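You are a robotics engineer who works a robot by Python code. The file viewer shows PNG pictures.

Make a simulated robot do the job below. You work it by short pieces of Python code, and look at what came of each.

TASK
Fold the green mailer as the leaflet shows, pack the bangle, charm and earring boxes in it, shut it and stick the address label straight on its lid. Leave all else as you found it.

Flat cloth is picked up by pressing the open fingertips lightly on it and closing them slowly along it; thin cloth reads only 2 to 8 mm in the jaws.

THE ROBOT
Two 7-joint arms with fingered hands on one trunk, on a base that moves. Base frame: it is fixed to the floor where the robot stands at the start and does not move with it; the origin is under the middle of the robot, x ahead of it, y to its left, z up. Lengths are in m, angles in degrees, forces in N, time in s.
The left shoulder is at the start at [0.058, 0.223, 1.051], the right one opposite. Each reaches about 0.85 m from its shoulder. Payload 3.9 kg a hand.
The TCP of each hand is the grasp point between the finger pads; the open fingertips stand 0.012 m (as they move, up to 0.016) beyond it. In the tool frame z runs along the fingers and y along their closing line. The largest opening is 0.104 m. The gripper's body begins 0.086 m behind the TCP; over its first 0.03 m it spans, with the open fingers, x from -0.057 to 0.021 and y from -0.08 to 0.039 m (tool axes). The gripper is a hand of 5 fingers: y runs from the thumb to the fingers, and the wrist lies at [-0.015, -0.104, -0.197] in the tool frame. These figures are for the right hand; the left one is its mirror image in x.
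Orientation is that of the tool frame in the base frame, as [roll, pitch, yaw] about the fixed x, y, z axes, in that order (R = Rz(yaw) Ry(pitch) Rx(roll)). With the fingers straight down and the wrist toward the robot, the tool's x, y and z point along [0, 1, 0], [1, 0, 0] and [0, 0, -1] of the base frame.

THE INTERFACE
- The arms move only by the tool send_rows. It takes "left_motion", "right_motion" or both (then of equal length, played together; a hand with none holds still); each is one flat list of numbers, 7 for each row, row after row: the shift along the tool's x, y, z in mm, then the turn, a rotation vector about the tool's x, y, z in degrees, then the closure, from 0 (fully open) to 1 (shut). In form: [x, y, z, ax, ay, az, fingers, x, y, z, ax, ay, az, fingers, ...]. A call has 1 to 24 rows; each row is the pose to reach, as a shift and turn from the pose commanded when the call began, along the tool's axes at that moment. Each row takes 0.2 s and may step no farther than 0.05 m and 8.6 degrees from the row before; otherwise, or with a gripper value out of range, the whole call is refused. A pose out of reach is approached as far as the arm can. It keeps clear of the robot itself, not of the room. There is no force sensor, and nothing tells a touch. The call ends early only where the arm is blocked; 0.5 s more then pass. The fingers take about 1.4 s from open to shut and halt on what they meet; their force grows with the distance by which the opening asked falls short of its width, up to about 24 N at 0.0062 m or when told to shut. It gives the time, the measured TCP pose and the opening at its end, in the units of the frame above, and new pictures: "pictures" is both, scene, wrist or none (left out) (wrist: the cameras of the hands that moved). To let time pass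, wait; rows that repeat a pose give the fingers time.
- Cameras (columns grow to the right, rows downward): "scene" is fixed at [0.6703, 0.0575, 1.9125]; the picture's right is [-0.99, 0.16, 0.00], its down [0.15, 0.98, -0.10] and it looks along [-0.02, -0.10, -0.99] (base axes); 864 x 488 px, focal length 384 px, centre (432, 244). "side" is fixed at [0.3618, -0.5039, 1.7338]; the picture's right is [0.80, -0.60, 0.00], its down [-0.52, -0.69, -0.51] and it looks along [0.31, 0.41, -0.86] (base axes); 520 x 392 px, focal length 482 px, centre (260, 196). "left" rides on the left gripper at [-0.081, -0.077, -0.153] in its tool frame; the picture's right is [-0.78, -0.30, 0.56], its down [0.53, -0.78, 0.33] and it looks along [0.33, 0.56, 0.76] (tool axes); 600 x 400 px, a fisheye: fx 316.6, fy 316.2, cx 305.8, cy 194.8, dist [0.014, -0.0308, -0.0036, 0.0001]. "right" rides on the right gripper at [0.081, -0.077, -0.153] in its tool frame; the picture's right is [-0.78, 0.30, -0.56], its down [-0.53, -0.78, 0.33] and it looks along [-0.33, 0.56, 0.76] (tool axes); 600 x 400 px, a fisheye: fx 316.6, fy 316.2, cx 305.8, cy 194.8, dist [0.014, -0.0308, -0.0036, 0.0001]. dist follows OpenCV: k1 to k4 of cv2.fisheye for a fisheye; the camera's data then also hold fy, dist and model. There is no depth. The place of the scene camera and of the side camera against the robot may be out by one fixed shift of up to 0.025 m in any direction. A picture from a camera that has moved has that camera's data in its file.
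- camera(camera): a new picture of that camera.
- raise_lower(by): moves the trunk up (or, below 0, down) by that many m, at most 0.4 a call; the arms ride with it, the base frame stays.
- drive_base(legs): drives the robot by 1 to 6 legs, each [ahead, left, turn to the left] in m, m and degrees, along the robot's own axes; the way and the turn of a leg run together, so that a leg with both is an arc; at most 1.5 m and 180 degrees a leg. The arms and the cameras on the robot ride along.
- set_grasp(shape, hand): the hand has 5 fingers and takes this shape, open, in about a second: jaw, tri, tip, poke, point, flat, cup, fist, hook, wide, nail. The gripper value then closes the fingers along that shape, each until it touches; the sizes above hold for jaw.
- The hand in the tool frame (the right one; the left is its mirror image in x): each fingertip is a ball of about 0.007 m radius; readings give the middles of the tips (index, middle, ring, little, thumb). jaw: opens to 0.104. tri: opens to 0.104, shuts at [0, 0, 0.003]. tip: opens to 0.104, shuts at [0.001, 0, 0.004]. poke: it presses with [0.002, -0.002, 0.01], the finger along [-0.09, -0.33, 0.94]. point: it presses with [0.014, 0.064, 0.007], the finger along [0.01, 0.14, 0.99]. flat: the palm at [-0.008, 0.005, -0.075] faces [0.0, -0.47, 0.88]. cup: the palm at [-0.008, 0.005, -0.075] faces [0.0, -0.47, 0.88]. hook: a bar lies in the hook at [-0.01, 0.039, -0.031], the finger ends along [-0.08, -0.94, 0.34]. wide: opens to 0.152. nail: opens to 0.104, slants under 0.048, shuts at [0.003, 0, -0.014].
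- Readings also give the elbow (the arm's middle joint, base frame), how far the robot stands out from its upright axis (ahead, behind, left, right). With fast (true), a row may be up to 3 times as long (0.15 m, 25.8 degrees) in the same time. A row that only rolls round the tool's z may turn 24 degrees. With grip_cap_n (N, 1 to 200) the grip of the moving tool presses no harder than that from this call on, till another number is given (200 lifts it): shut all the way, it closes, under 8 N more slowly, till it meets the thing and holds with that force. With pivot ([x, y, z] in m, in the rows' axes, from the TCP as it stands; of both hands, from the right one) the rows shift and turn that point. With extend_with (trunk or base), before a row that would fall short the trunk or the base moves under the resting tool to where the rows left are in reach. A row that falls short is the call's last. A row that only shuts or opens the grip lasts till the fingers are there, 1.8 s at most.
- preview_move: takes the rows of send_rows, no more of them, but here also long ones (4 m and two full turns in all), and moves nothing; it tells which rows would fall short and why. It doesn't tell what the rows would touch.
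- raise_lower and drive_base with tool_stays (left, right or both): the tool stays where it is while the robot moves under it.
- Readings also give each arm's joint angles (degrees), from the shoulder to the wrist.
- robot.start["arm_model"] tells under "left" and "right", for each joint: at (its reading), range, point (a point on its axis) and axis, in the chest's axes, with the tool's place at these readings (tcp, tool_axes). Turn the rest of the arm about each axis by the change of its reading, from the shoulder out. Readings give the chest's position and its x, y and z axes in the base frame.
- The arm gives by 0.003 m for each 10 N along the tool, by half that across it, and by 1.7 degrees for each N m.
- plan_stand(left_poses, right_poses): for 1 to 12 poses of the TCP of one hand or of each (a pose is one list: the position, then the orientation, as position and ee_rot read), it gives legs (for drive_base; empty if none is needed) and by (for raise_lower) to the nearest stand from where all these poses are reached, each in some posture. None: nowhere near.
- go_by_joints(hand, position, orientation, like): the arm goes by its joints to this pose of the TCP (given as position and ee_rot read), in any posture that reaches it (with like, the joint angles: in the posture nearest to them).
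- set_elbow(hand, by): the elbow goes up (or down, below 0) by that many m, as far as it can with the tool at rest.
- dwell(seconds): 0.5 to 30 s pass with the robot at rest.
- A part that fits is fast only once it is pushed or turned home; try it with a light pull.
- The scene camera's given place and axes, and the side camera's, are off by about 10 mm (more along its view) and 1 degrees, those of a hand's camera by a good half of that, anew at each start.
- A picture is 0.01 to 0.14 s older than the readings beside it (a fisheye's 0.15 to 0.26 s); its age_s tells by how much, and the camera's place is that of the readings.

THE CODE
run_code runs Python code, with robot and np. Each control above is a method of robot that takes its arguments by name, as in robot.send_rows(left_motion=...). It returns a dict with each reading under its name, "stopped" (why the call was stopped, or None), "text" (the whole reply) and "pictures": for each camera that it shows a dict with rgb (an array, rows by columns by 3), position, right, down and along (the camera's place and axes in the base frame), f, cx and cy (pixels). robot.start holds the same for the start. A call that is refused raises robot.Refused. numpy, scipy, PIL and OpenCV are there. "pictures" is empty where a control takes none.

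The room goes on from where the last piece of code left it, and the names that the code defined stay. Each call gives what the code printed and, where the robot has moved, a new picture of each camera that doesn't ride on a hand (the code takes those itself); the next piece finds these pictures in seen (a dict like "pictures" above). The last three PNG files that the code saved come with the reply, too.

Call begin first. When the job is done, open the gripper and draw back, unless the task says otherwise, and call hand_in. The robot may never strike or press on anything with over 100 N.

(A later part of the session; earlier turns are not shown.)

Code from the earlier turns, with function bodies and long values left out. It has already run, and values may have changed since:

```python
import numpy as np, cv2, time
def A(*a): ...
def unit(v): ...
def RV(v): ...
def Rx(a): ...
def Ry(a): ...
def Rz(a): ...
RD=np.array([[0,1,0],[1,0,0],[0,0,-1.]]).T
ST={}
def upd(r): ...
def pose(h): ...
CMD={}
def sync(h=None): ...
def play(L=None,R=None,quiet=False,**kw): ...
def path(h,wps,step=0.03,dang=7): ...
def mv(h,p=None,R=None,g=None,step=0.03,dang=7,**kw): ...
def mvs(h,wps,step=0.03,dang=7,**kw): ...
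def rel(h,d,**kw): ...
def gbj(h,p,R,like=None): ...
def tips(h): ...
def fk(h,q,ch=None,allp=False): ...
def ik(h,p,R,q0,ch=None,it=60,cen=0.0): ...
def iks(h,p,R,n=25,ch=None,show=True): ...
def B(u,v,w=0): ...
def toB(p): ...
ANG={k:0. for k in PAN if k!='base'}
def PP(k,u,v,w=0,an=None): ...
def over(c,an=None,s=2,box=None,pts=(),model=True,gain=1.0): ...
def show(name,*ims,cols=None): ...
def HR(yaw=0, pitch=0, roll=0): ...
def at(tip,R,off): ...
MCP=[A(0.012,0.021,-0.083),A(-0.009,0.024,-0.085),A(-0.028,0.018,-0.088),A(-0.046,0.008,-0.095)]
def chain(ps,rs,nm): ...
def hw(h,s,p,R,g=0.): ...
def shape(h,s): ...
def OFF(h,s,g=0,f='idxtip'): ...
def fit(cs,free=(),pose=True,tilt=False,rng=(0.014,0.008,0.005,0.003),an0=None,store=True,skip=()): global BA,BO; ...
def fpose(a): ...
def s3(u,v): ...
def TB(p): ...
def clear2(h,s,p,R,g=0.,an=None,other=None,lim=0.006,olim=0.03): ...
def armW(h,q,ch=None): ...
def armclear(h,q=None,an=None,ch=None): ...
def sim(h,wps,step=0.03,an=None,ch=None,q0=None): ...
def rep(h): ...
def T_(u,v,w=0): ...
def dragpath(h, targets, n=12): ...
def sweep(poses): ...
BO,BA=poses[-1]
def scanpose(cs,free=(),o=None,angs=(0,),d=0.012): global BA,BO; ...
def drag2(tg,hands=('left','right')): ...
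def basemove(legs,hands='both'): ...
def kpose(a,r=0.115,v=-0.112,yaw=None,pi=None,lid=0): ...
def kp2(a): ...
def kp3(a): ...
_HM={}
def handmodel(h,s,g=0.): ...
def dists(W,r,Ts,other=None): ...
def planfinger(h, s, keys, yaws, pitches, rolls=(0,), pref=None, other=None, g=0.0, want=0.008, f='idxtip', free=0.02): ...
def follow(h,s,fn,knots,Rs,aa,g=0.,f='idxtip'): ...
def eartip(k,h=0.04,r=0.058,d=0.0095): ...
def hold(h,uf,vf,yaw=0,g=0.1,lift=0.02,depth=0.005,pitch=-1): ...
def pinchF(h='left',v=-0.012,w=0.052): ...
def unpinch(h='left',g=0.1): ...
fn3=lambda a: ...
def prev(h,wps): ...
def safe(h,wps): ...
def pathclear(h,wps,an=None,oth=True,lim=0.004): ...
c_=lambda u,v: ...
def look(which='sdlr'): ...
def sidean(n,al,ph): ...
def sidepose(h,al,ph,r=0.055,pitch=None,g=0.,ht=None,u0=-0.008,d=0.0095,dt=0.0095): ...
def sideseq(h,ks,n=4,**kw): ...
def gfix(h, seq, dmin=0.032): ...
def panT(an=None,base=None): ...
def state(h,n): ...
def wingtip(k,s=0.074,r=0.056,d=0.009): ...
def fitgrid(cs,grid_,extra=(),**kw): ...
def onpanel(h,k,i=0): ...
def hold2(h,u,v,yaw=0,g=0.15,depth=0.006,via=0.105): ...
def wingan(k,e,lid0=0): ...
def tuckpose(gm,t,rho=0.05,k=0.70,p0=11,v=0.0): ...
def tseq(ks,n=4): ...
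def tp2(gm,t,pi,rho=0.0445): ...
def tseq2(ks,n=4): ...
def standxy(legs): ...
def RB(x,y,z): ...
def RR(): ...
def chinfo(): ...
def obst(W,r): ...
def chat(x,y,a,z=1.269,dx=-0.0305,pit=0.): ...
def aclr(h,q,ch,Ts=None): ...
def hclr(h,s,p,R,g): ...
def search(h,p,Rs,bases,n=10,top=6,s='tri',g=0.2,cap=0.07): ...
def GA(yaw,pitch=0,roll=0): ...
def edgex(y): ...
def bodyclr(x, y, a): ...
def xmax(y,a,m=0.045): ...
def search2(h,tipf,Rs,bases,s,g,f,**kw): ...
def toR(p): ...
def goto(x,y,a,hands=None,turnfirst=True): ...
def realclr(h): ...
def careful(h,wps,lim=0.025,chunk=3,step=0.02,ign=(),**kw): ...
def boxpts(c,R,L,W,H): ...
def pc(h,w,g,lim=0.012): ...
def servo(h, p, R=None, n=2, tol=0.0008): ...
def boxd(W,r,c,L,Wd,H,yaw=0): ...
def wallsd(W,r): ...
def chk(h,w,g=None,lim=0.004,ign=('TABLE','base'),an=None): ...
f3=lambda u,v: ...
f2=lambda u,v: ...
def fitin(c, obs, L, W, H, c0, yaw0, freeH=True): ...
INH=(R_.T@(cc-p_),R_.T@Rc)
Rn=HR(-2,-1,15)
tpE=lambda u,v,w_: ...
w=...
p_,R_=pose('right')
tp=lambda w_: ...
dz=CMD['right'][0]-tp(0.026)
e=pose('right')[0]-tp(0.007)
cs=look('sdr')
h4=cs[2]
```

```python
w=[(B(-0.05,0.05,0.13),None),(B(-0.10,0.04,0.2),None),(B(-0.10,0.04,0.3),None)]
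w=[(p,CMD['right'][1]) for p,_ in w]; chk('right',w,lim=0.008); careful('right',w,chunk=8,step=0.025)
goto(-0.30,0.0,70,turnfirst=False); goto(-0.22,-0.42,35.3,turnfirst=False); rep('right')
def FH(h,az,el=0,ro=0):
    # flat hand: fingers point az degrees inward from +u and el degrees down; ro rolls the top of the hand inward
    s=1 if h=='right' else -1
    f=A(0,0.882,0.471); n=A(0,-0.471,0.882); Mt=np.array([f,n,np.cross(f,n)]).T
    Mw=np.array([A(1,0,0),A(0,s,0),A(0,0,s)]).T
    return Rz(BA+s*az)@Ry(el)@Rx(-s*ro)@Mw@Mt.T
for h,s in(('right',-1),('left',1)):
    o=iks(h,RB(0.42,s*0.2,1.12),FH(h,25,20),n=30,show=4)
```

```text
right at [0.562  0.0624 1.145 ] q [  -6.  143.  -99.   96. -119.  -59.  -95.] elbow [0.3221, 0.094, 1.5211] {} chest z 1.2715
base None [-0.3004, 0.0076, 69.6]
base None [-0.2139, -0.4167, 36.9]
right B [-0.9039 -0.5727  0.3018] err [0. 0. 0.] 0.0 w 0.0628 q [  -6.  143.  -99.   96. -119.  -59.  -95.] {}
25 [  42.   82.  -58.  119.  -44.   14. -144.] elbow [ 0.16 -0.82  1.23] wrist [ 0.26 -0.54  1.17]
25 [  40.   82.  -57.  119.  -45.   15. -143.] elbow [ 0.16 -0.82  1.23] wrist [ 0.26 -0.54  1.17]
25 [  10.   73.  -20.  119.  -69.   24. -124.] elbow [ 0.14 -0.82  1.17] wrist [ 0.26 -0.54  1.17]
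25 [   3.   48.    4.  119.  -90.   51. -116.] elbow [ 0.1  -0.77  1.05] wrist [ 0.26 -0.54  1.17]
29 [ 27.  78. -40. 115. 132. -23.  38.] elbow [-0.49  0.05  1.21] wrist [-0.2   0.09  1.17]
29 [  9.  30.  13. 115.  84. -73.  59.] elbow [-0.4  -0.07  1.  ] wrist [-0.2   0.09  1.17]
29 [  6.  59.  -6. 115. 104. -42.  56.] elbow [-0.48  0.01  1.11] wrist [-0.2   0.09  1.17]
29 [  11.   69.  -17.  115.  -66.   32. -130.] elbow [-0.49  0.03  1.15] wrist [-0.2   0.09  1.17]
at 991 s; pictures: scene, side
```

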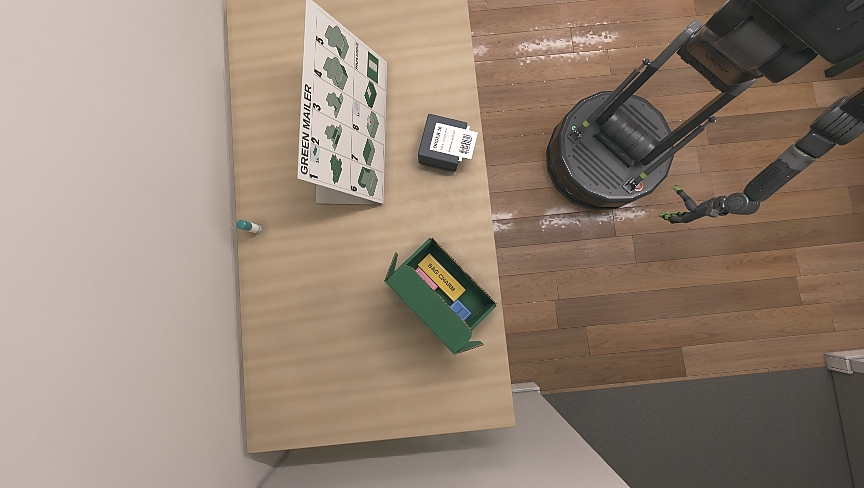

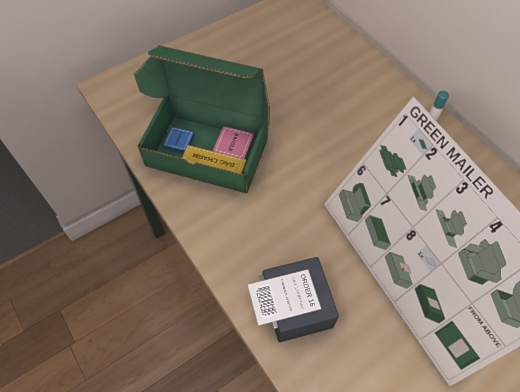

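```python
for h in('right','left'):
    shape(h,'flat'); print(h,ST[h+'_fingertips'])
p=RB(0.40,0.25,1.1); R=RR()@Rz(-10)@Ry(-20)@RD
q,e=ik('left',p,R,A(50,40,-40,110,60,-65,20)); print(q,e); gbj('left',p,R,like=q)
p=RB(0.40,-0.25,1.1); R=RR()@Rz(10)@Ry(-20)@RD
q,e=ik('right',p,R,A(50,40,-40,110,60,-65,20)); print(q,e); gbj('right',p,R,like=q)
r=upd(robot.raise_lower(by=-0.13)); sync(); chinfo()
cs=look('lr'); show('a.png',over(cs[0],model=False,s=1.5,gain=1.4),over(cs[1],model=False,s=1.5,gain=1.4))
```

```text
right [[0.0121, 0.0939, -0.0229], [-0.0103, 0.1018, -0.0143], [-0.0319, 0.0898, -0.0157], [-0.0511, 0.0673, -0.0279], [0.0465, 0.0542, -0.0468]]
left [[-0.0102, 0.0927, -0.0214], [0.0109, 0.1035, -0.0145], [0.0318, 0.0946, -0.021], [0.0535, 0.0715, -0.0305], [-0.0479, 0.0513, -0.0437]]
[ 25.9848  72.9486 -25.8336 140.9879  38.0837 -64.1335  52.8118] 4.03839270646035e-05
left B [-0.6179  0.3562  0.2577] err [ 0.8 -1.3 -0.3] 0.2 w 0.0001 q [ 25.  73. -25. 142.  38. -65.  53.] {}
[ 25.6108  73.6112 -25.5378 141.8903  37.7091 -64.6252  53.9927] 5.0038833658043806e-05
right B [-0.6034 -0.142   0.257 ] err [ 0.4  0.5 -1. ] 0.1 w 0.0957 q [ 25.  75. -26. 142.  38. -64.  55.] {}
chest rel [-0.014   0.0002  1.1414] pitch 3.7 [-0.256, 0.136] base [-0.2139, -0.4167, 36.9]
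at 1006 s; pictures: scene, side, a.png
```

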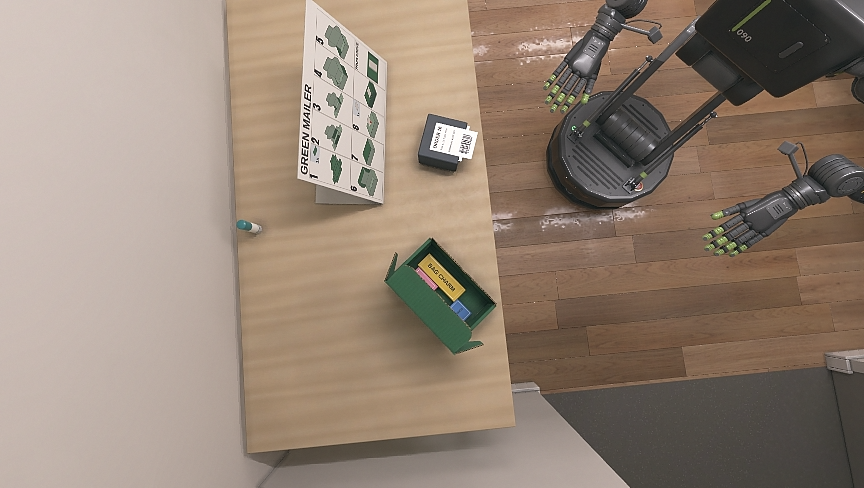

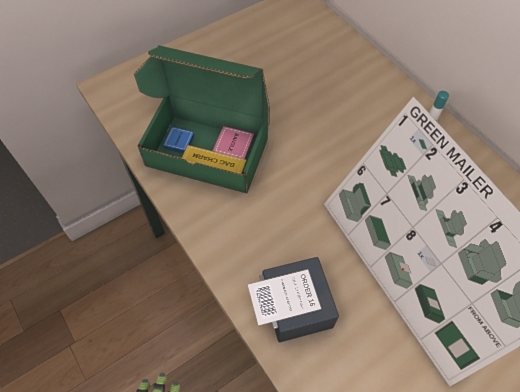

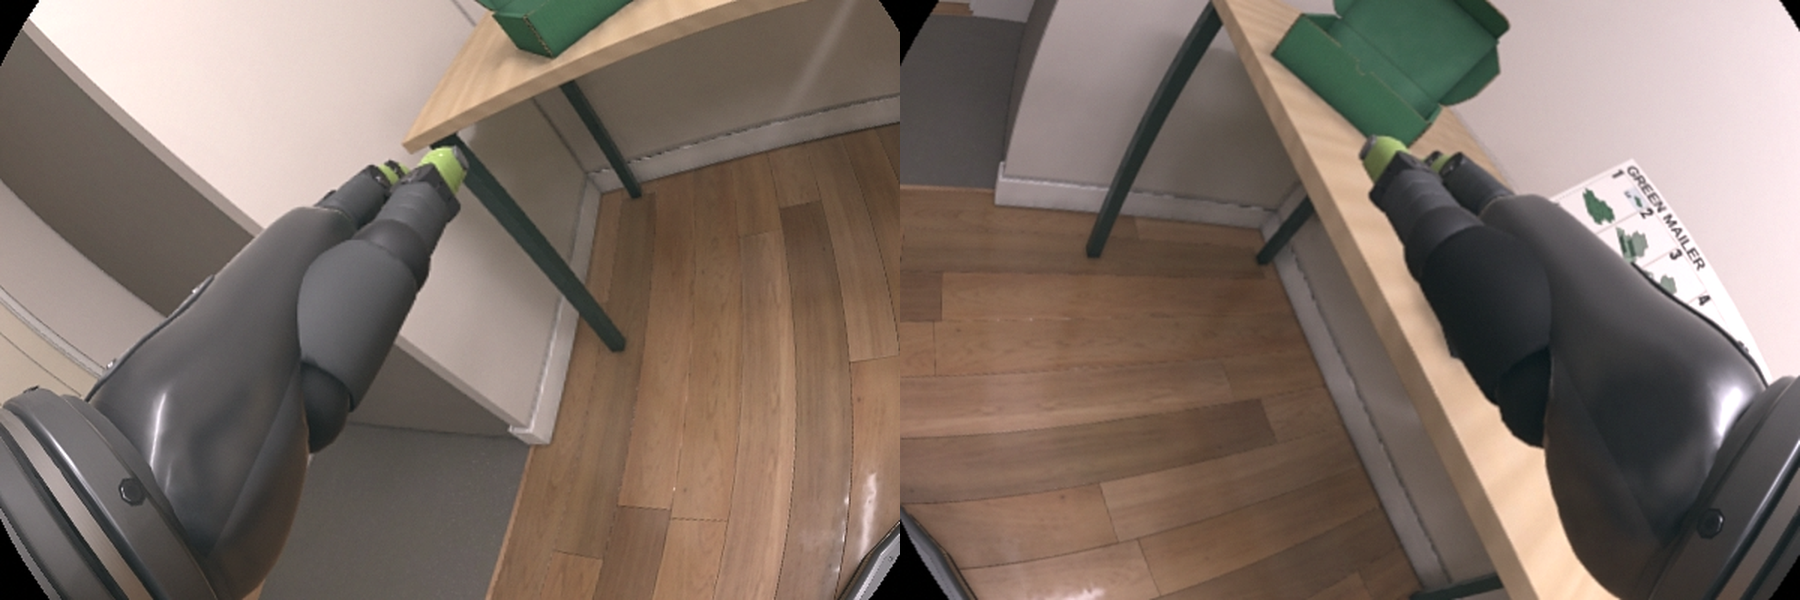

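```python
FT=A([[0.011,0.0935,-0.022],[-0.0106,0.1026,-0.0144],[-0.032,0.092,-0.018],[-0.052,0.069,-0.029],[0.047,0.053,-0.045]])
def flatmodel(h):
    M0,nm0=handmodel('right','jaw',0.); o=[]
    for i,n in enumerate(['idx','mid','ring','lit']):
        a,b=MCP[i],FT[i]; o+=chain([a,a+(b-a)*0.55,a+(b-a)*0.82,b],[0.011,0.0095,0.0085,0.007],n)
    a,b=A(0.012,-0.025,-0.105),FT[4]; o+=chain([a,a+(b-a)*0.5,a+(b-a)*0.83,b],[0.018,0.013,0.01,0.0075],'th')
    M=np.array([x[:4] for x in o]); nm=[x[4] for x in o]
    k=[i for i,n in enumerate(nm0) if n.startswith(('palm','wrist','cam'))]
    M=np.r_[M,M0[k]]; nm+= [nm0[i] for i in k]
    if h=='left': M=M*A(-1,1,1,1)
    return M,nm
for h in('left','right'): _HM[(h,'flat',0.0)]=flatmodel(h)
def FH(h,az,el=0,ro=0):
    s=1 if h=='right' else -1
    f=unit(A(0,0.74,0.675)); n=unit(A(0,-0.675,0.74)); Mt=np.array([f,n,np.cross(f,n)]).T
    Mw=np.array([A(1,0,0),A(0,s,0),A(0,0,s)]).T
    return Rz(BA+s*az)@Ry(el)@Rx(-s*ro)@Mw@Mt.T
print(ANG)
def wt(h,g,th,s=0.112,r=0.041,d=0.009):
    k='WL' if h=='left' else 'WR'; sv=1 if h=='left' else -1
    return PP(k,0.1543+s,sv*(0.11+r),-d,{'lid':g,k:th})
def FR_(h,g): return FH(h,32,12+0.33*g,0)
stand=B(-0.70,0,0); print(stand,bodyclr(stand[0],stand[1],BA))
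ch=chat(stand[0],stand[1],BA,1.141,-0.014,3.7)
for h in('right','left'):
    q=A(ST[h+'_joint angles']); q=A(30,25,-10,90,100,-50,60) if h=='left' else A(30,25,-10,90,100,-50,60)
    for g,th in[(2,64),(2,97),(20,97),(40,97),(55,97)]:
        R=FR_(h,g); p=at(wt(h,g,th),R,OFF(h,'flat',0,'midtip')); an={'lid':g,'WL':th,'WR':th}
        q,e=ik(h,p,R,q,ch)
        print(h,g,th,toB(wt(h,g,th)).round(3),clear2(h,'flat',p,R,0.,an=an,lim=0.008),q.round(0),round(e,4),{k:round(v*1000) for k,v in aclr(h,q,ch).items() if v<0.1})
```

```text
{'F': np.float64(89.68476321976514), 'K': 91, 'lid': np.float64(1.266031373411934), 'T': np.float64(60.924312072718735), 'FEL': 90, 'KEL': 90, 'SL': 90, 'PL': 90, 'IL': 90, 'WL': np.float64(62.248737500509954), 'FER': 90, 'KER': 90, 'SR': 90, 'PR': 90, 'IR': 90, 'WR': 64.0}
[ 0.0956 -0.316   0.842 ] 0.34755831864594594
right 2 64 [ 0.037 -0.136  0.188] {'WR:idxtip': 5, 'WR:mid': 1, 'WR:midtip': 1, 'WR:ring': -2, 'WR:ringtip': -3} [ 50.  28. -25.  86.  71. -46.  68.] 0.0 {'DISP': 23}
right 2 97 [ 0.028 -0.114  0.187] {'WR:idxtip': 7, 'WR:mid': 5, 'WR:midtip': 1, 'WR:ringtip': 6} [ 50.  27. -26.  89.  66. -45.  73.] 0.0 {'DISP': 18}
right 20 97 [-0.004 -0.114  0.167] {'WR:idxtip': 3, 'WR:mid': 5, 'WR:midtip': 0} [ 48.  30. -27.  96.  62. -51.  81.] 0.0001 {'DISP': 30}
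right 40 97 [-0.03  -0.114  0.135] {'WR:idx': 4, 'WR:idxtip': -1, 'WR:mid': 5, 'WR:midtip': 1} [ 47.  32. -29. 101.  60. -57.  87.] 0.0 {'DISP': 33}
right 55 97 [-0.041 -0.114  0.105] {'SR:ringtip': 6, 'PR:ringtip': 5, 'WR:idx': 0, 'WR:idxtip': -3, 'WR:mid': 4, 'WR:midtip': 1} [ 46.  32. -30. 101.  59. -60.  89.] 0.0 {'DISP': 31}
left 2 64 [0.037 0.136 0.188] {'WL:idxtip': 5, 'WL:mid': 1, 'WL:midtip': 0, 'WL:ring': -2, 'WL:ringtip': -3} [ 50.  28. -25.  86.  71. -46.  68.] 0.0 {}
left 2 97 [0.028 0.114 0.187] {'WL:idxtip': 7, 'WL:mid': 5, 'WL:midtip': 0, 'WL:ringtip': 6} [ 50.  27. -26.  89.  66. -45.  73.] 0.0 {}
left 20 97 [-0.004  0.114  0.167] {'WL:idxtip': 3, 'WL:mid': 5, 'WL:midtip': 1} [ 48.  30. -27.  96.  62. -51.  82.] 0.0001 {}
left 40 97 [-0.03   0.114  0.135] {'WL:idx': 4, 'WL:idxtip': -1, 'WL:mid': 5, 'WL:midtip': 1} [ 47.  31. -29. 101.  59. -57.  87.] 0.0 {}
left 55 97 [-0.041  0.114  0.105] {'SL:ringtip': 6, 'PL:ringtip': 5, 'WL:idx': 0, 'WL:idxtip': -3, 'WL:mid': 4, 'WL:midtip': 0} [ 46.  32. -31. 101.  59. -60.  89.] 0.0 {}
at 1006 s; pictures: none, as the robot has not moved
```

```python
r=upd(robot.raise_lower(by=0.06)); sync(); chinfo()
def FR_(h,g): return FH(h,34,26+0.12*g,4-0.2*g)
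stand=B(-0.69,0,0); b=ST['robot x, y, heading']; cr=Rz(-b[2])@(A(ST['chest position'])-A(b[0],b[1],0))
ch=chat(stand[0],stand[1],BA,cr[2],cr[0],1.8); Q0={}
for h in('right','left'):
    q=A(55,35,-50,90,60,-30,70)
    for g,th in[(2,40),(2,64),(2,97),(20,97),(40,97),(55,95)]:
        R=FR_(h,g); p=at(wt(h,g,th),R,OFF(h,'flat',0,'midtip')); an={'lid':g,'WL':max(th,64),'WR':max(th,64)}
        q,e=ik(h,p,R,q,ch); Q0.setdefault(h,q)
        if h=='right': print(h,g,th,clear2(h,'flat',p,R,0.,an=an,lim=0.008),q.round(0),round(e,4),{k:round(v*1000) for k,v in aclr(h,q,ch).items() if v<0.1})
for h in('right','left'):
    p,R=fk(h,Q0[h])[:2]; print(p,toR(p)); gbj(h,p,R,like=Q0[h])
```

```text
chest rel [-0.0249  0.0001  1.2031] pitch 1.2 [-0.316, 0.076] base [-0.2139, -0.4167, 36.9]
right 2 40 {} [ 64.  36. -50.  75.  86. -44.  65.] 0.0001 {}
right 2 64 {'WR:idx': 8, 'WR:idxtip': 3, 'WR:mid': 1, 'WR:midtip': 1, 'WR:ring': 0, 'WR:ringtip': 0} [ 63.  38. -51.  80.  83. -43.  70.] 0.0001 {}
right 2 97 {'WR:idxtip': 3, 'WR:mid': 5, 'WR:midtip': 1} [ 63.  37. -53.  83.  79. -42.  76.] 0.0001 {}
right 20 97 {'WR:idx': 7, 'WR:idxtip': 0, 'WR:mid': 5, 'WR:midtip': 0} [ 60.  40. -54.  90.  74. -42.  86.] 0.0001 {}
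right 40 97 {'WR:idx': 2, 'WR:idxtip': -1, 'WR:mid': 4, 'WR:midtip': 1} [ 56.  42. -54.  95.  70. -41.  94.] 0.0001 {}
right 55 95 {'SR:ringtip': 8, 'PR:ringtip': 7, 'WR:idx': 2, 'WR:idxtip': -1, 'WR:mid': 4, 'WR:midtip': 1, 'WR:ringtip': 8} [ 53.  43. -55.  96.  69. -40.  97.] 0.0 {}
[ 0.3712 -0.1136  1.0711] [ 0.6499 -0.1089  1.0711]
right B [-0.3583  0.0054  0.2297] err [ 0.1 -0.4  0.6] 0.3 w 0.0957 q [ 62.  36. -48.  76.  84. -46.  67.] {}
[0.2366 0.0657 1.068 ] [0.6499 0.1153 1.068 ]
left B [-0.3632  0.23    0.2258] err [ 0.9  0.7 -0.2] 0.2 w 0.0001 q [ 62.  36. -47.  76.  84. -46.  66.] {}
at 1013 s; pictures: scene, side
```

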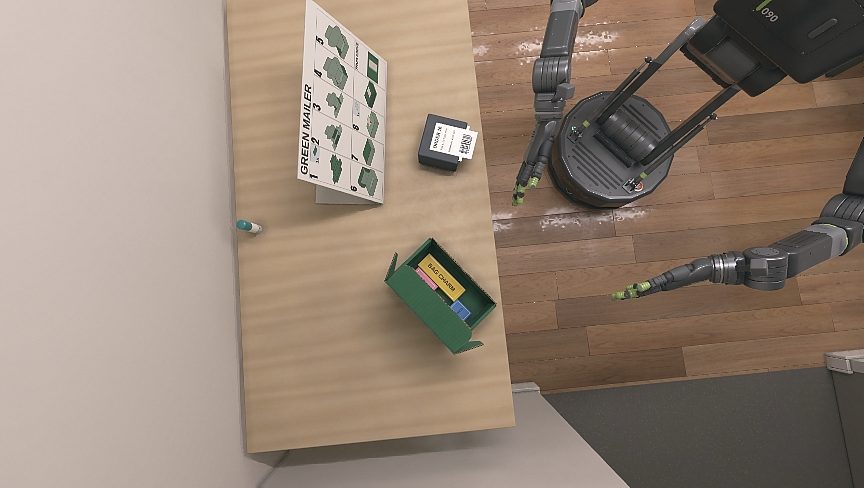

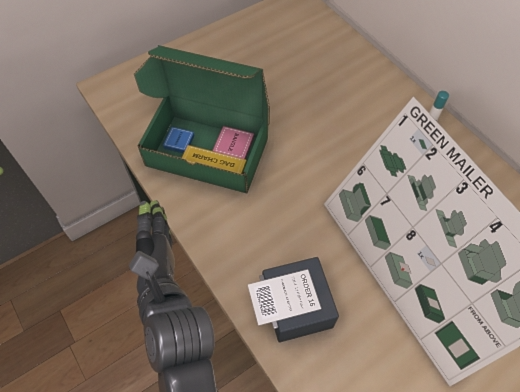

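```python
play(L=path('left',[(CMD['left'][0]+RR()@A(0,0.05,0),None)]),R=path('right',[(CMD['right'][0]+RR()@A(0,-0.05,0),None)]),quiet=True)
p=B(-0.95,0,0); goto(p[0],p[1],BA); goto(stand[0],stand[1],BA)
def tipto(h,t,R,f=1): return at(t,R,A(ST[h+'_fingertips'])[f])
seq={h:path(h,[(tipto(h,wt(h,2,64,d=0.035),FR_(h,2)),FR_(h,2))],0.015) for h in('left','right')}
for h in seq: chk(h,[seq[h][-1][:2]],lim=0.005)
play(L=seq['left'],R=seq['right'])
cs=look('sdlr'); fit(cs,['lid','T','WL','WR'])
show('a.png',over(cs[2],s=1.5,gain=1.4),over(cs[3],s=1.5,gain=1.4))
```

```text
base None [-0.1113, -0.4612, 35.6]
base None [0.1017, -0.3102, 35.9]
left B [-0.0445  0.1211  0.2204] err [ 1.1  2.1 -1.6] 0.2 w 0.0001 q [ 60.  36. -46.  78.  84. -46.  66.] {}
right B [-0.0488 -0.1201  0.2224] err [-1.4 -0.4  0.7] 0.4 w 0.0957 q [ 59.  39. -46.  80.  84. -45.  67.] {}
fit [0.6681 0.0887] 35.49  {'lid': (1.3, 126), 'T': (61.3, 212), 'WL': (62.8, 72), 'WR': (66.5, 61)} inl 1396 / 1760
at 1022 s; pictures: scene, side, a.png
```

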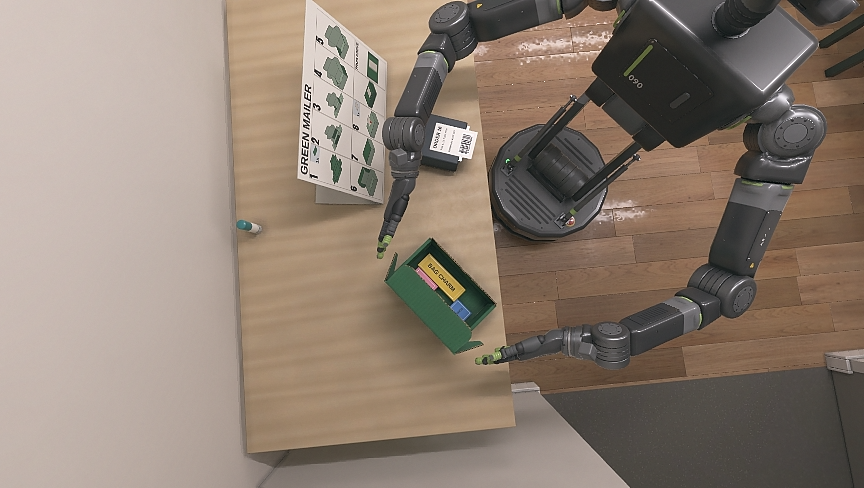

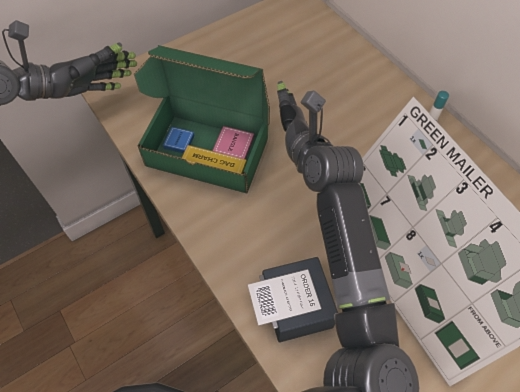

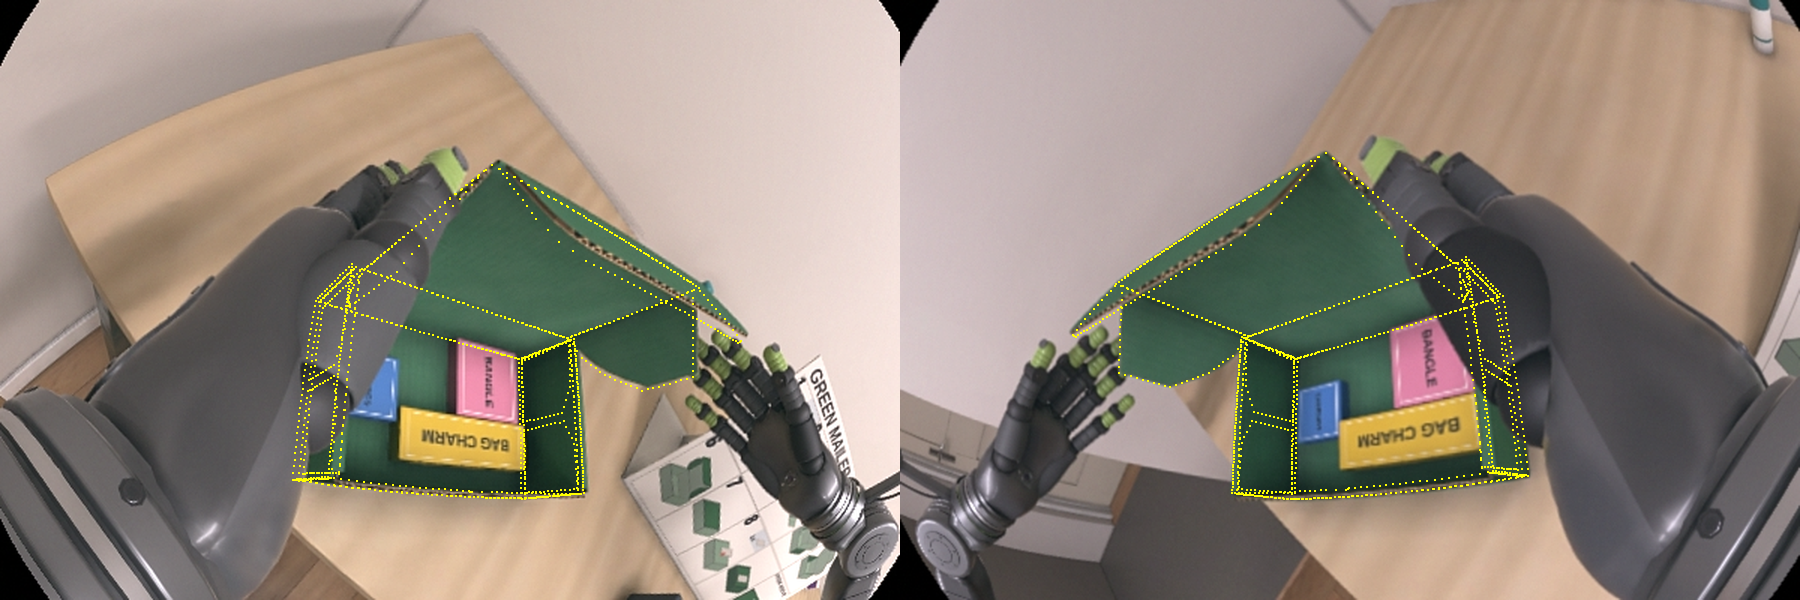

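```python
def both(keys,step=0.006,**kw):
    seq={}
    for h in('left','right'):
        o=OFT[h]
        seq[h]=[(at(wt(h,g,th,d=d),FR_(h,g),o),FR_(h,g),None) for g,th,d in keys]
    return play(L=seq['left'],R=seq['right'],**kw)
OFT={h:A(ST[h+'_fingertips'])[1] for h in('left','right')}; print(OFT)
both([(1.3,64,d) for d in(0.028,0.02,0.014,0.009)]+[(1.3,th,0.009) for th in(69,74,79,84,89,93,97)])
def status(free=('lid','T','WL','WR'),an0=None,s=1.5):
    cs=look('sdlr'); fit(cs,list(free),an0=an0)
    for h in('left','right'):
        k='WL' if h=='left' else 'WR'; T=panT()[k]; q=(tips(h)-T[:3,3])@T[:3,:3]
        print(h,'tips s,r,d',[(round(x[0]-0.1543,3),round(abs(x[1])-0.11,3),round(x[2],4)) for x in q[:3].tolist()],'tool',ST[h+'_fingertips'][1])
    show('a.png',over(cs[2],s=s,gain=1.4),over(cs[3],s=s,gain=1.4)); return cs
cs=status(an0={'WL':93,'WR':93})
```

```text
{'left': array([ 0.0107,  0.1059, -0.0187]), 'right': array([-0.01  ,  0.1064, -0.0182])}
left B [-0.0632  0.0742  0.2206] err [ 2.2  1.1 -0.7] 0.4 w 0.0001 q [ 60.  34. -49.  84.  74. -45.  78.] {}
right B [-0.0635 -0.0763  0.2199] err [ 3.   0.8 -1. ] 0.6 w 0.0957 q [ 59.  37. -48.  86.  74. -44.  78.] {}
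fit [0.6662 0.0869] 35.92  {'lid': (1.5, 138), 'T': (62.2, 200), 'WL': (97.5, 76), 'WR': (91.5, 61)} inl 1269 / 1580
left tips s,r,d [(0.136, 0.036, -0.0053), (0.11, 0.035, -0.0086), (0.096, 0.049, -0.0203)] tool [0.0113, 0.1057, -0.0188]
right tips s,r,d [(0.136, 0.039, -0.0043), (0.11, 0.037, -0.009), (0.096, 0.053, -0.0172)] tool [-0.0111, 0.1071, -0.0199]
at 1025 s; pictures: scene, side, a.png
```

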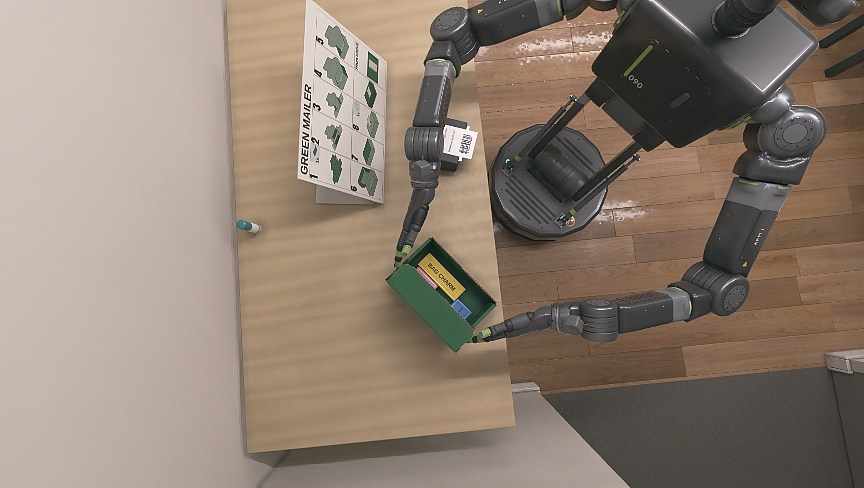

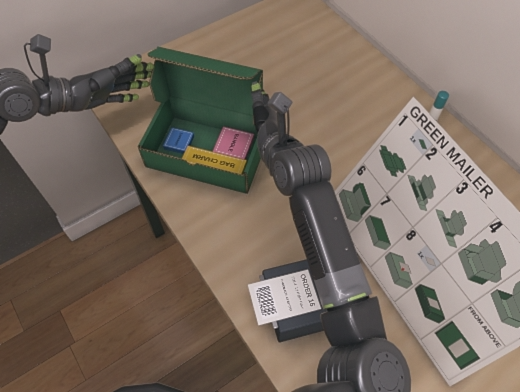

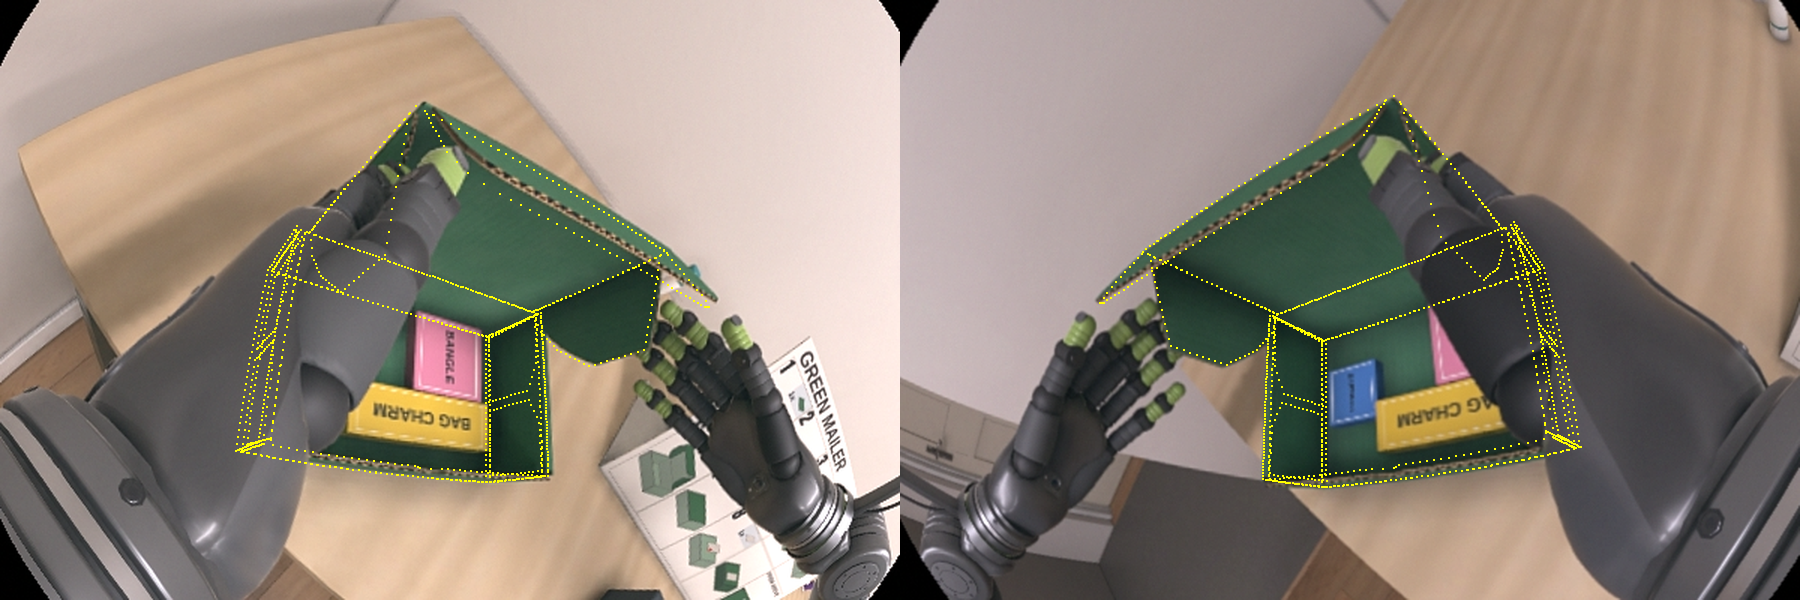

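```python
mv('right',CMD['right'][0]+Rz(BA)@A(0,0.003,0),quiet=True)
G0=1.5; HP=PP('lid',0.1543,0,0); HA=Rz(BA)@A(0,-1,0)
TIP0={h:CMD[h][0]+CMD[h][1]@OFT[h] for h in('left','right')}; R00={h:CMD[h][1] for h in('left','right')}
def arc(gs,inw=0.):
    seq={}
    for h in('left','right'):
        sv=-1 if h=='left' else 1; seq[h]=[]
        for g in gs:
            t=HP+RV(HA*(g-G0))@(TIP0[h]-HP)+Rz(BA)@A(0,sv*inw,0); R=FR_(h,g); seq[h].append((at(t,R,OFT[h]),R,None))
    return play(L=seq['left'],R=seq['right'])
arc(np.linspace(3,18,6))
cs=status(an0={'lid':17})
```

```text
left B [-0.0889  0.0736  0.2116] err [-0.5  0.2  0.7] 0.4 w 0.0001 q [ 57.  38. -50.  92.  70. -45.  88.] {}
right B [-0.0893 -0.0722  0.2116] err [ 2.5 -0.5  1.5] 0.3 w 0.0 q [ 56.  39. -48.  92.  72. -45.  85.] {}
fit [0.6641 0.0864] 36.27  {'lid': (12.1, 212), 'T': (61.1, 214), 'WL': (98.9, 85), 'WR': (96.6, 65)} inl 1347 / 1584
left tips s,r,d [(0.133, 0.04, -0.0078), (0.109, 0.047, -0.011), (0.097, 0.062, -0.0231)] tool [0.0112, 0.1044, -0.0187]
right tips s,r,d [(0.133, 0.044, -0.006), (0.108, 0.046, -0.0117), (0.098, 0.065, -0.0209)] tool [-0.0113, 0.1074, -0.02]
at 1028 s; pictures: scene, side, a.png
```

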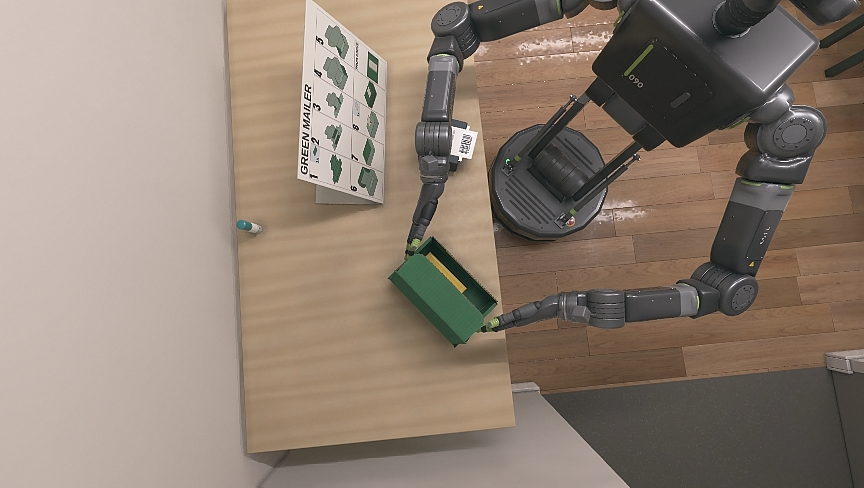

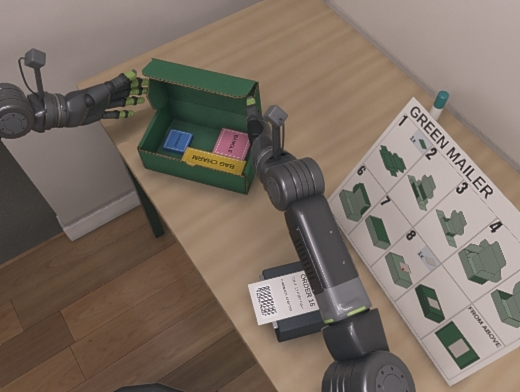

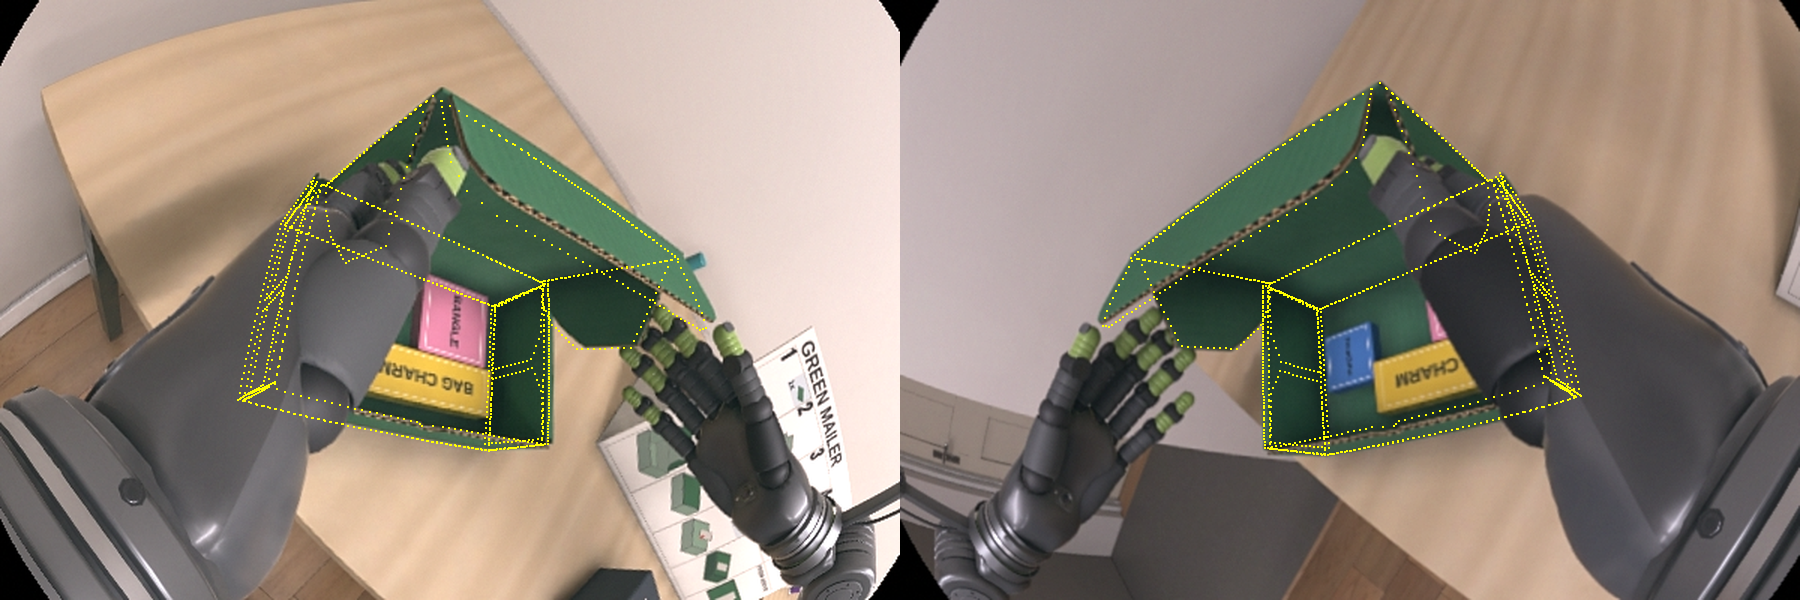

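```python
arc(np.linspace(15,2,4),inw=-0.004)
both([(1.5,80,0.012),(1.5,64,0.02)])
for h in('left','right'):
    FT=A(ST[h+'_fingertips'])*(A(-1,1,1) if h=='left' else 1); _HM[(h,'flat',0.0)]=flatmodel(h); print(FT)
OFT={h:A(ST[h+'_fingertips'])[1] for h in('left','right')}
def wt(h,g,th,s=0.104,r=0.036,d=0.009):
    k='WL' if h=='left' else 'WR'; sv=1 if h=='left' else -1
    return PP(k,0.1543+s,sv*(0.11+r),-d,{'lid':g,k:th})
def FR_(h,g): return FH(h,36,20+0.4*g,-13)
for h in('right','left'):
    for g,th in[(2,64),(2,80),(2,97),(20,97),(40,97),(50,95)]:
        R=FR_(h,g); p=at(wt(h,g,th),R,OFT[h]); an={'lid':g,'WL':th,'WR':th}
        print(h,g,th,clear2(h,'flat',p,R,0.,an=an,lim=0.009))
    sim(h,[(at(wt(h,g,97),FR_(h,g),OFT[h]),FR_(h,g)) for g in(2,20,40,50)])
```

```text
left B [-0.0607  0.076   0.2217] err [ 0.7 -1.5  0.6] 0.3 w 0.0958 q [ 60.  35. -50.  85.  73. -44.  80.] {}
right B [-0.0627 -0.0782  0.222 ] err [ 2.  -0.1  1.2] 0.2 w 0.096 q [ 60.  37. -49.  85.  77. -44.  76.] {}
left B [-0.0524  0.1061  0.2222] err [ 0.2 -0.4  0.4] 0.4 w 0.0958 q [ 60.  37. -47.  82.  79. -45.  72.] {}
right B [-0.0517 -0.1089  0.2221] err [ 2.2 -0.6  0.6] 0.2 w 0.0001 q [ 60.  38. -47.  81.  83. -45.  68.] {}
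[[ 0.0127  0.0958 -0.0241]
 [-0.0101  0.1067 -0.0195]
 [-0.0322  0.0984 -0.0239]
 [-0.0537  0.0739 -0.033 ]
 [ 0.0399  0.0559 -0.0472]]
[[ 0.0119  0.0975 -0.0257]
 [-0.0106  0.1057 -0.0201]
 [-0.0322  0.0978 -0.0235]
 [-0.055   0.0768 -0.0358]
 [ 0.0398  0.0568 -0.0471]]
right 2 64 {'WR:idx': 5, 'WR:idxtip': 5, 'WR:mid': 1, 'WR:midtip': 0, 'WR:ring': -4, 'WR:ringtip': -5, 'WR:littip': 8}
right 2 80 {'WR:idx': 7, 'WR:idxtip': 5, 'WR:mid': 3, 'WR:midtip': 0, 'WR:ring': 3, 'WR:ringtip': 0}
right 2 97 {'WR:idx': 8, 'WR:idxtip': 4, 'WR:mid': 5, 'WR:midtip': 1, 'WR:ringtip': 5}
right 20 97 {'WR:idx': 5, 'WR:idxtip': 1, 'WR:mid': 5, 'WR:midtip': 1, 'WR:ringtip': 7}
right 40 97 {'WR:idx': 1, 'WR:idxtip': -2, 'WR:mid': 4, 'WR:midtip': 1, 'WR:ringtip': 8}
right 50 95 {'lid:idx': 7, 'lid:idxtip': 7, 'WR:idx': 0, 'WR:idxtip': -2, 'WR:mid': 3, 'WR:midtip': 0, 'WR:ringtip': 8}
sim right err 0.0001 margin 52 {} q [ 58.  39. -52.  91.  73. -52. 100.] elbow [ 0.5462 -0.5034  1.0647]
left 2 64 {'WL:idx': 4, 'WL:idxtip': 3, 'WL:mid': 1, 'WL:midtip': 0, 'WL:ring': -4, 'WL:ringtip': -4}
left 2 80 {'WL:idx': 6, 'WL:idxtip': 3, 'WL:mid': 3, 'WL:midtip': 0, 'WL:ring': 3, 'WL:ringtip': 1}
left 2 97 {'WL:idx': 8, 'WL:idxtip': 3, 'WL:mid': 5, 'WL:midtip': 0, 'WL:ringtip': 6}
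left 20 97 {'WL:idx': 3, 'WL:idxtip': 0, 'WL:mid': 5, 'WL:midtip': 0, 'WL:ringtip': 8}
left 40 97 {'WL:idx': -1, 'WL:idxtip': -4, 'WL:mid': 4, 'WL:midtip': 0, 'WL:ringtip': 9}
left 50 95 {'lid:idx': 6, 'lid:idxtip': 7, 'WL:idx': -2, 'WL:idxtip': -4, 'WL:mid': 3, 'WL:midtip': 0, 'WL:ringtip': 8}
sim left err 0.0001 margin 51 {} q [ 57.  37. -51.  93.  69. -53. 104.] elbow [0.0672 0.1658 1.0575]
at 1030 s; pictures: scene, side
```

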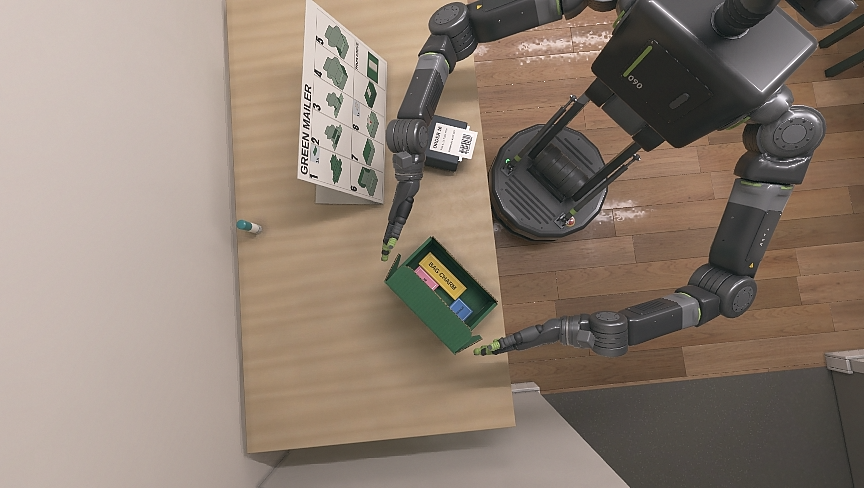

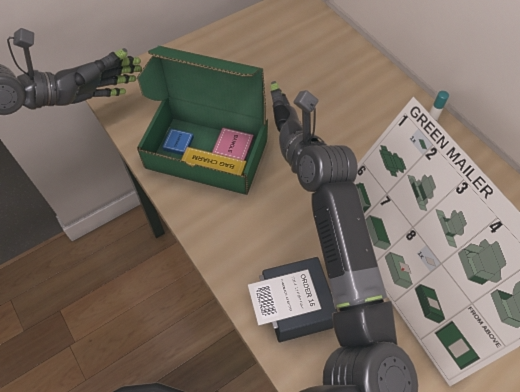

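```python
def FH2(h,az,el=0,ro=0):
    s=1 if h=='right' else -1
    f=unit(A(0,0.79,0.613)); n=unit(A(0,-0.613,0.79)); Mt=np.array([f,n,np.cross(f,n)]).T
    Mw=np.array([A(1,0,0),A(0,s,0),A(0,0,s)]).T
    return Rz(BA)@Ry(el)@Rz(s*az)@Rx(-s*ro)@Mw@Mt.T
def FR_(h,g): return FH2(h,31,24+0.35*g,0)
cs=look('sdlr'); fit(cs,['lid','T','WL','WR'],an0={'lid':2,'WL':64,'WR':64})
for h in('right','left'):
    for g,th in[(2,64),(2,97),(20,97),(50,95)]:
        R=FR_(h,g); p=at(wt(h,g,th),R,OFT[h]); an={'lid':g,'WL':th,'WR':th}
        print(h,g,th,clear2(h,'flat',p,R,0.,an=an,lim=0.009))
    sim(h,[(at(wt(h,g,97),FR_(h,g),OFT[h]),FR_(h,g)) for g in(2,20,40,50)])
g0=float(ANG['lid'])
play(**{h[0].upper():path(h,[(at(wt(h,g0,64,d=0.022),FR_(h,g0),OFT[h]),FR_(h,g0))],0.01,4) for h in('left','right')},quiet=True)
both([(g0,64,0.015),(g0,66,0.01)]+[(g0,th,0.009) for th in(71,77,83,88,93,97,99)],quiet=True)
cs=status(an0={'WL':96,'WR':96})
G0=g0; HP=PP('lid',0.1543,0,0); HA=Rz(BA)@A(0,-1,0)
TIP0={h:CMD[h][0]+CMD[h][1]@OFT[h] for h in('left','right')}
arc(np.linspace(G0+2,18,6))
cs=status(an0={'lid':16})
```

```text
fit [0.6643 0.0857] 36.16  {'lid': (-0.6, 144), 'T': (61.1, 199), 'WL': (72.7, 88), 'WR': (72.7, 94)} inl 1438 / 1781
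right 2 64 {'WR:idx': 6, 'WR:idxtip': 6, 'WR:mid': 1, 'WR:midtip': 0, 'WR:ring': -4, 'WR:ringtip': -5, 'WR:littip': 7}
right 2 97 {'WR:idxtip': 5, 'WR:mid': 5, 'WR:midtip': 0, 'WR:ringtip': 5}
right 20 97 {'WR:idx': 8, 'WR:idxtip': 4, 'WR:mid': 5, 'WR:midtip': 1, 'WR:ringtip': 6}
right 50 95 {'WR:idx': 7, 'WR:idxtip': 3, 'WR:mid': 5, 'WR:midtip': 0, 'WR:ring': 9, 'WR:ringtip': 5}
sim right err 0.0 margin 55 {} q [ 52.  41. -47.  89.  87. -45.  93.] elbow [ 0.5358 -0.5207  1.0481]
left 2 64 {'WL:idx': 5, 'WL:idxtip': 4, 'WL:mid': 1, 'WL:midtip': 0, 'WL:ring': -4, 'WL:ringtip': -4}
left 2 97 {'WL:idx': 9, 'WL:idxtip': 4, 'WL:mid': 6, 'WL:midtip': 1, 'WL:ringtip': 6}
left 20 97 {'WL:idx': 7, 'WL:idxtip': 2, 'WL:mid': 5, 'WL:midtip': 1, 'WL:ringtip': 7}
left 50 95 {'lid:idxtip': 9, 'WL:idx': 5, 'WL:idxtip': 2, 'WL:mid': 5, 'WL:midtip': 1, 'WL:ringtip': 6}
sim left err 0.0 margin 53 {} q [ 52.  38. -46.  90.  82. -45.  97.] elbow [0.0464 0.1622 1.0416]
fit [0.6634 0.0845] 36.71  {'lid': (1.5, 207), 'T': (61.0, 251), 'WL': (104.8, 92), 'WR': (89.7, 61)} inl 1397 / 1646
left tips s,r,d [(0.131, 0.029, -0.0151), (0.105, 0.033, -0.0083), (0.089, 0.046, -0.0195)] tool [0.011, 0.1035, -0.0153]
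right tips s,r,d [(0.13, 0.031, -0.0109), (0.104, 0.032, -0.0072), (0.09, 0.05, -0.009)] tool [-0.0119, 0.1063, -0.0199]
left B [-0.0748  0.0813  0.2252] err [ 0.5  0.3 -0.4] 0.3 w 0.0958 q [ 53.  37. -45.  89.  80. -39.  91.] {}
right B [-0.0754 -0.0817  0.2235] err [ 1.2 -0.3 -1.3] 0.4 w 0.0961 q [ 53.  39. -45.  87.  87. -40.  84.] {}
fit [0.6614 0.0836] 36.49  {'lid': (17.9, 117), 'T': (66.6, 92), 'WL': (107.4, 18), 'WR': (87.8, 40)} inl 988 / 1239
left tips s,r,d [(0.127, 0.019, -0.0124), (0.103, 0.032, -0.0121), (0.096, 0.051, -0.0217)] tool [0.0117, 0.1056, -0.0189]
right tips s,r,d [(0.124, 0.023, -0.0085), (0.101, 0.034, -0.0039), (0.095, 0.056, -0.0057)] tool [-0.0112, 0.1058, -0.0195]
at 1038 s; pictures: scene, side, a.png
```

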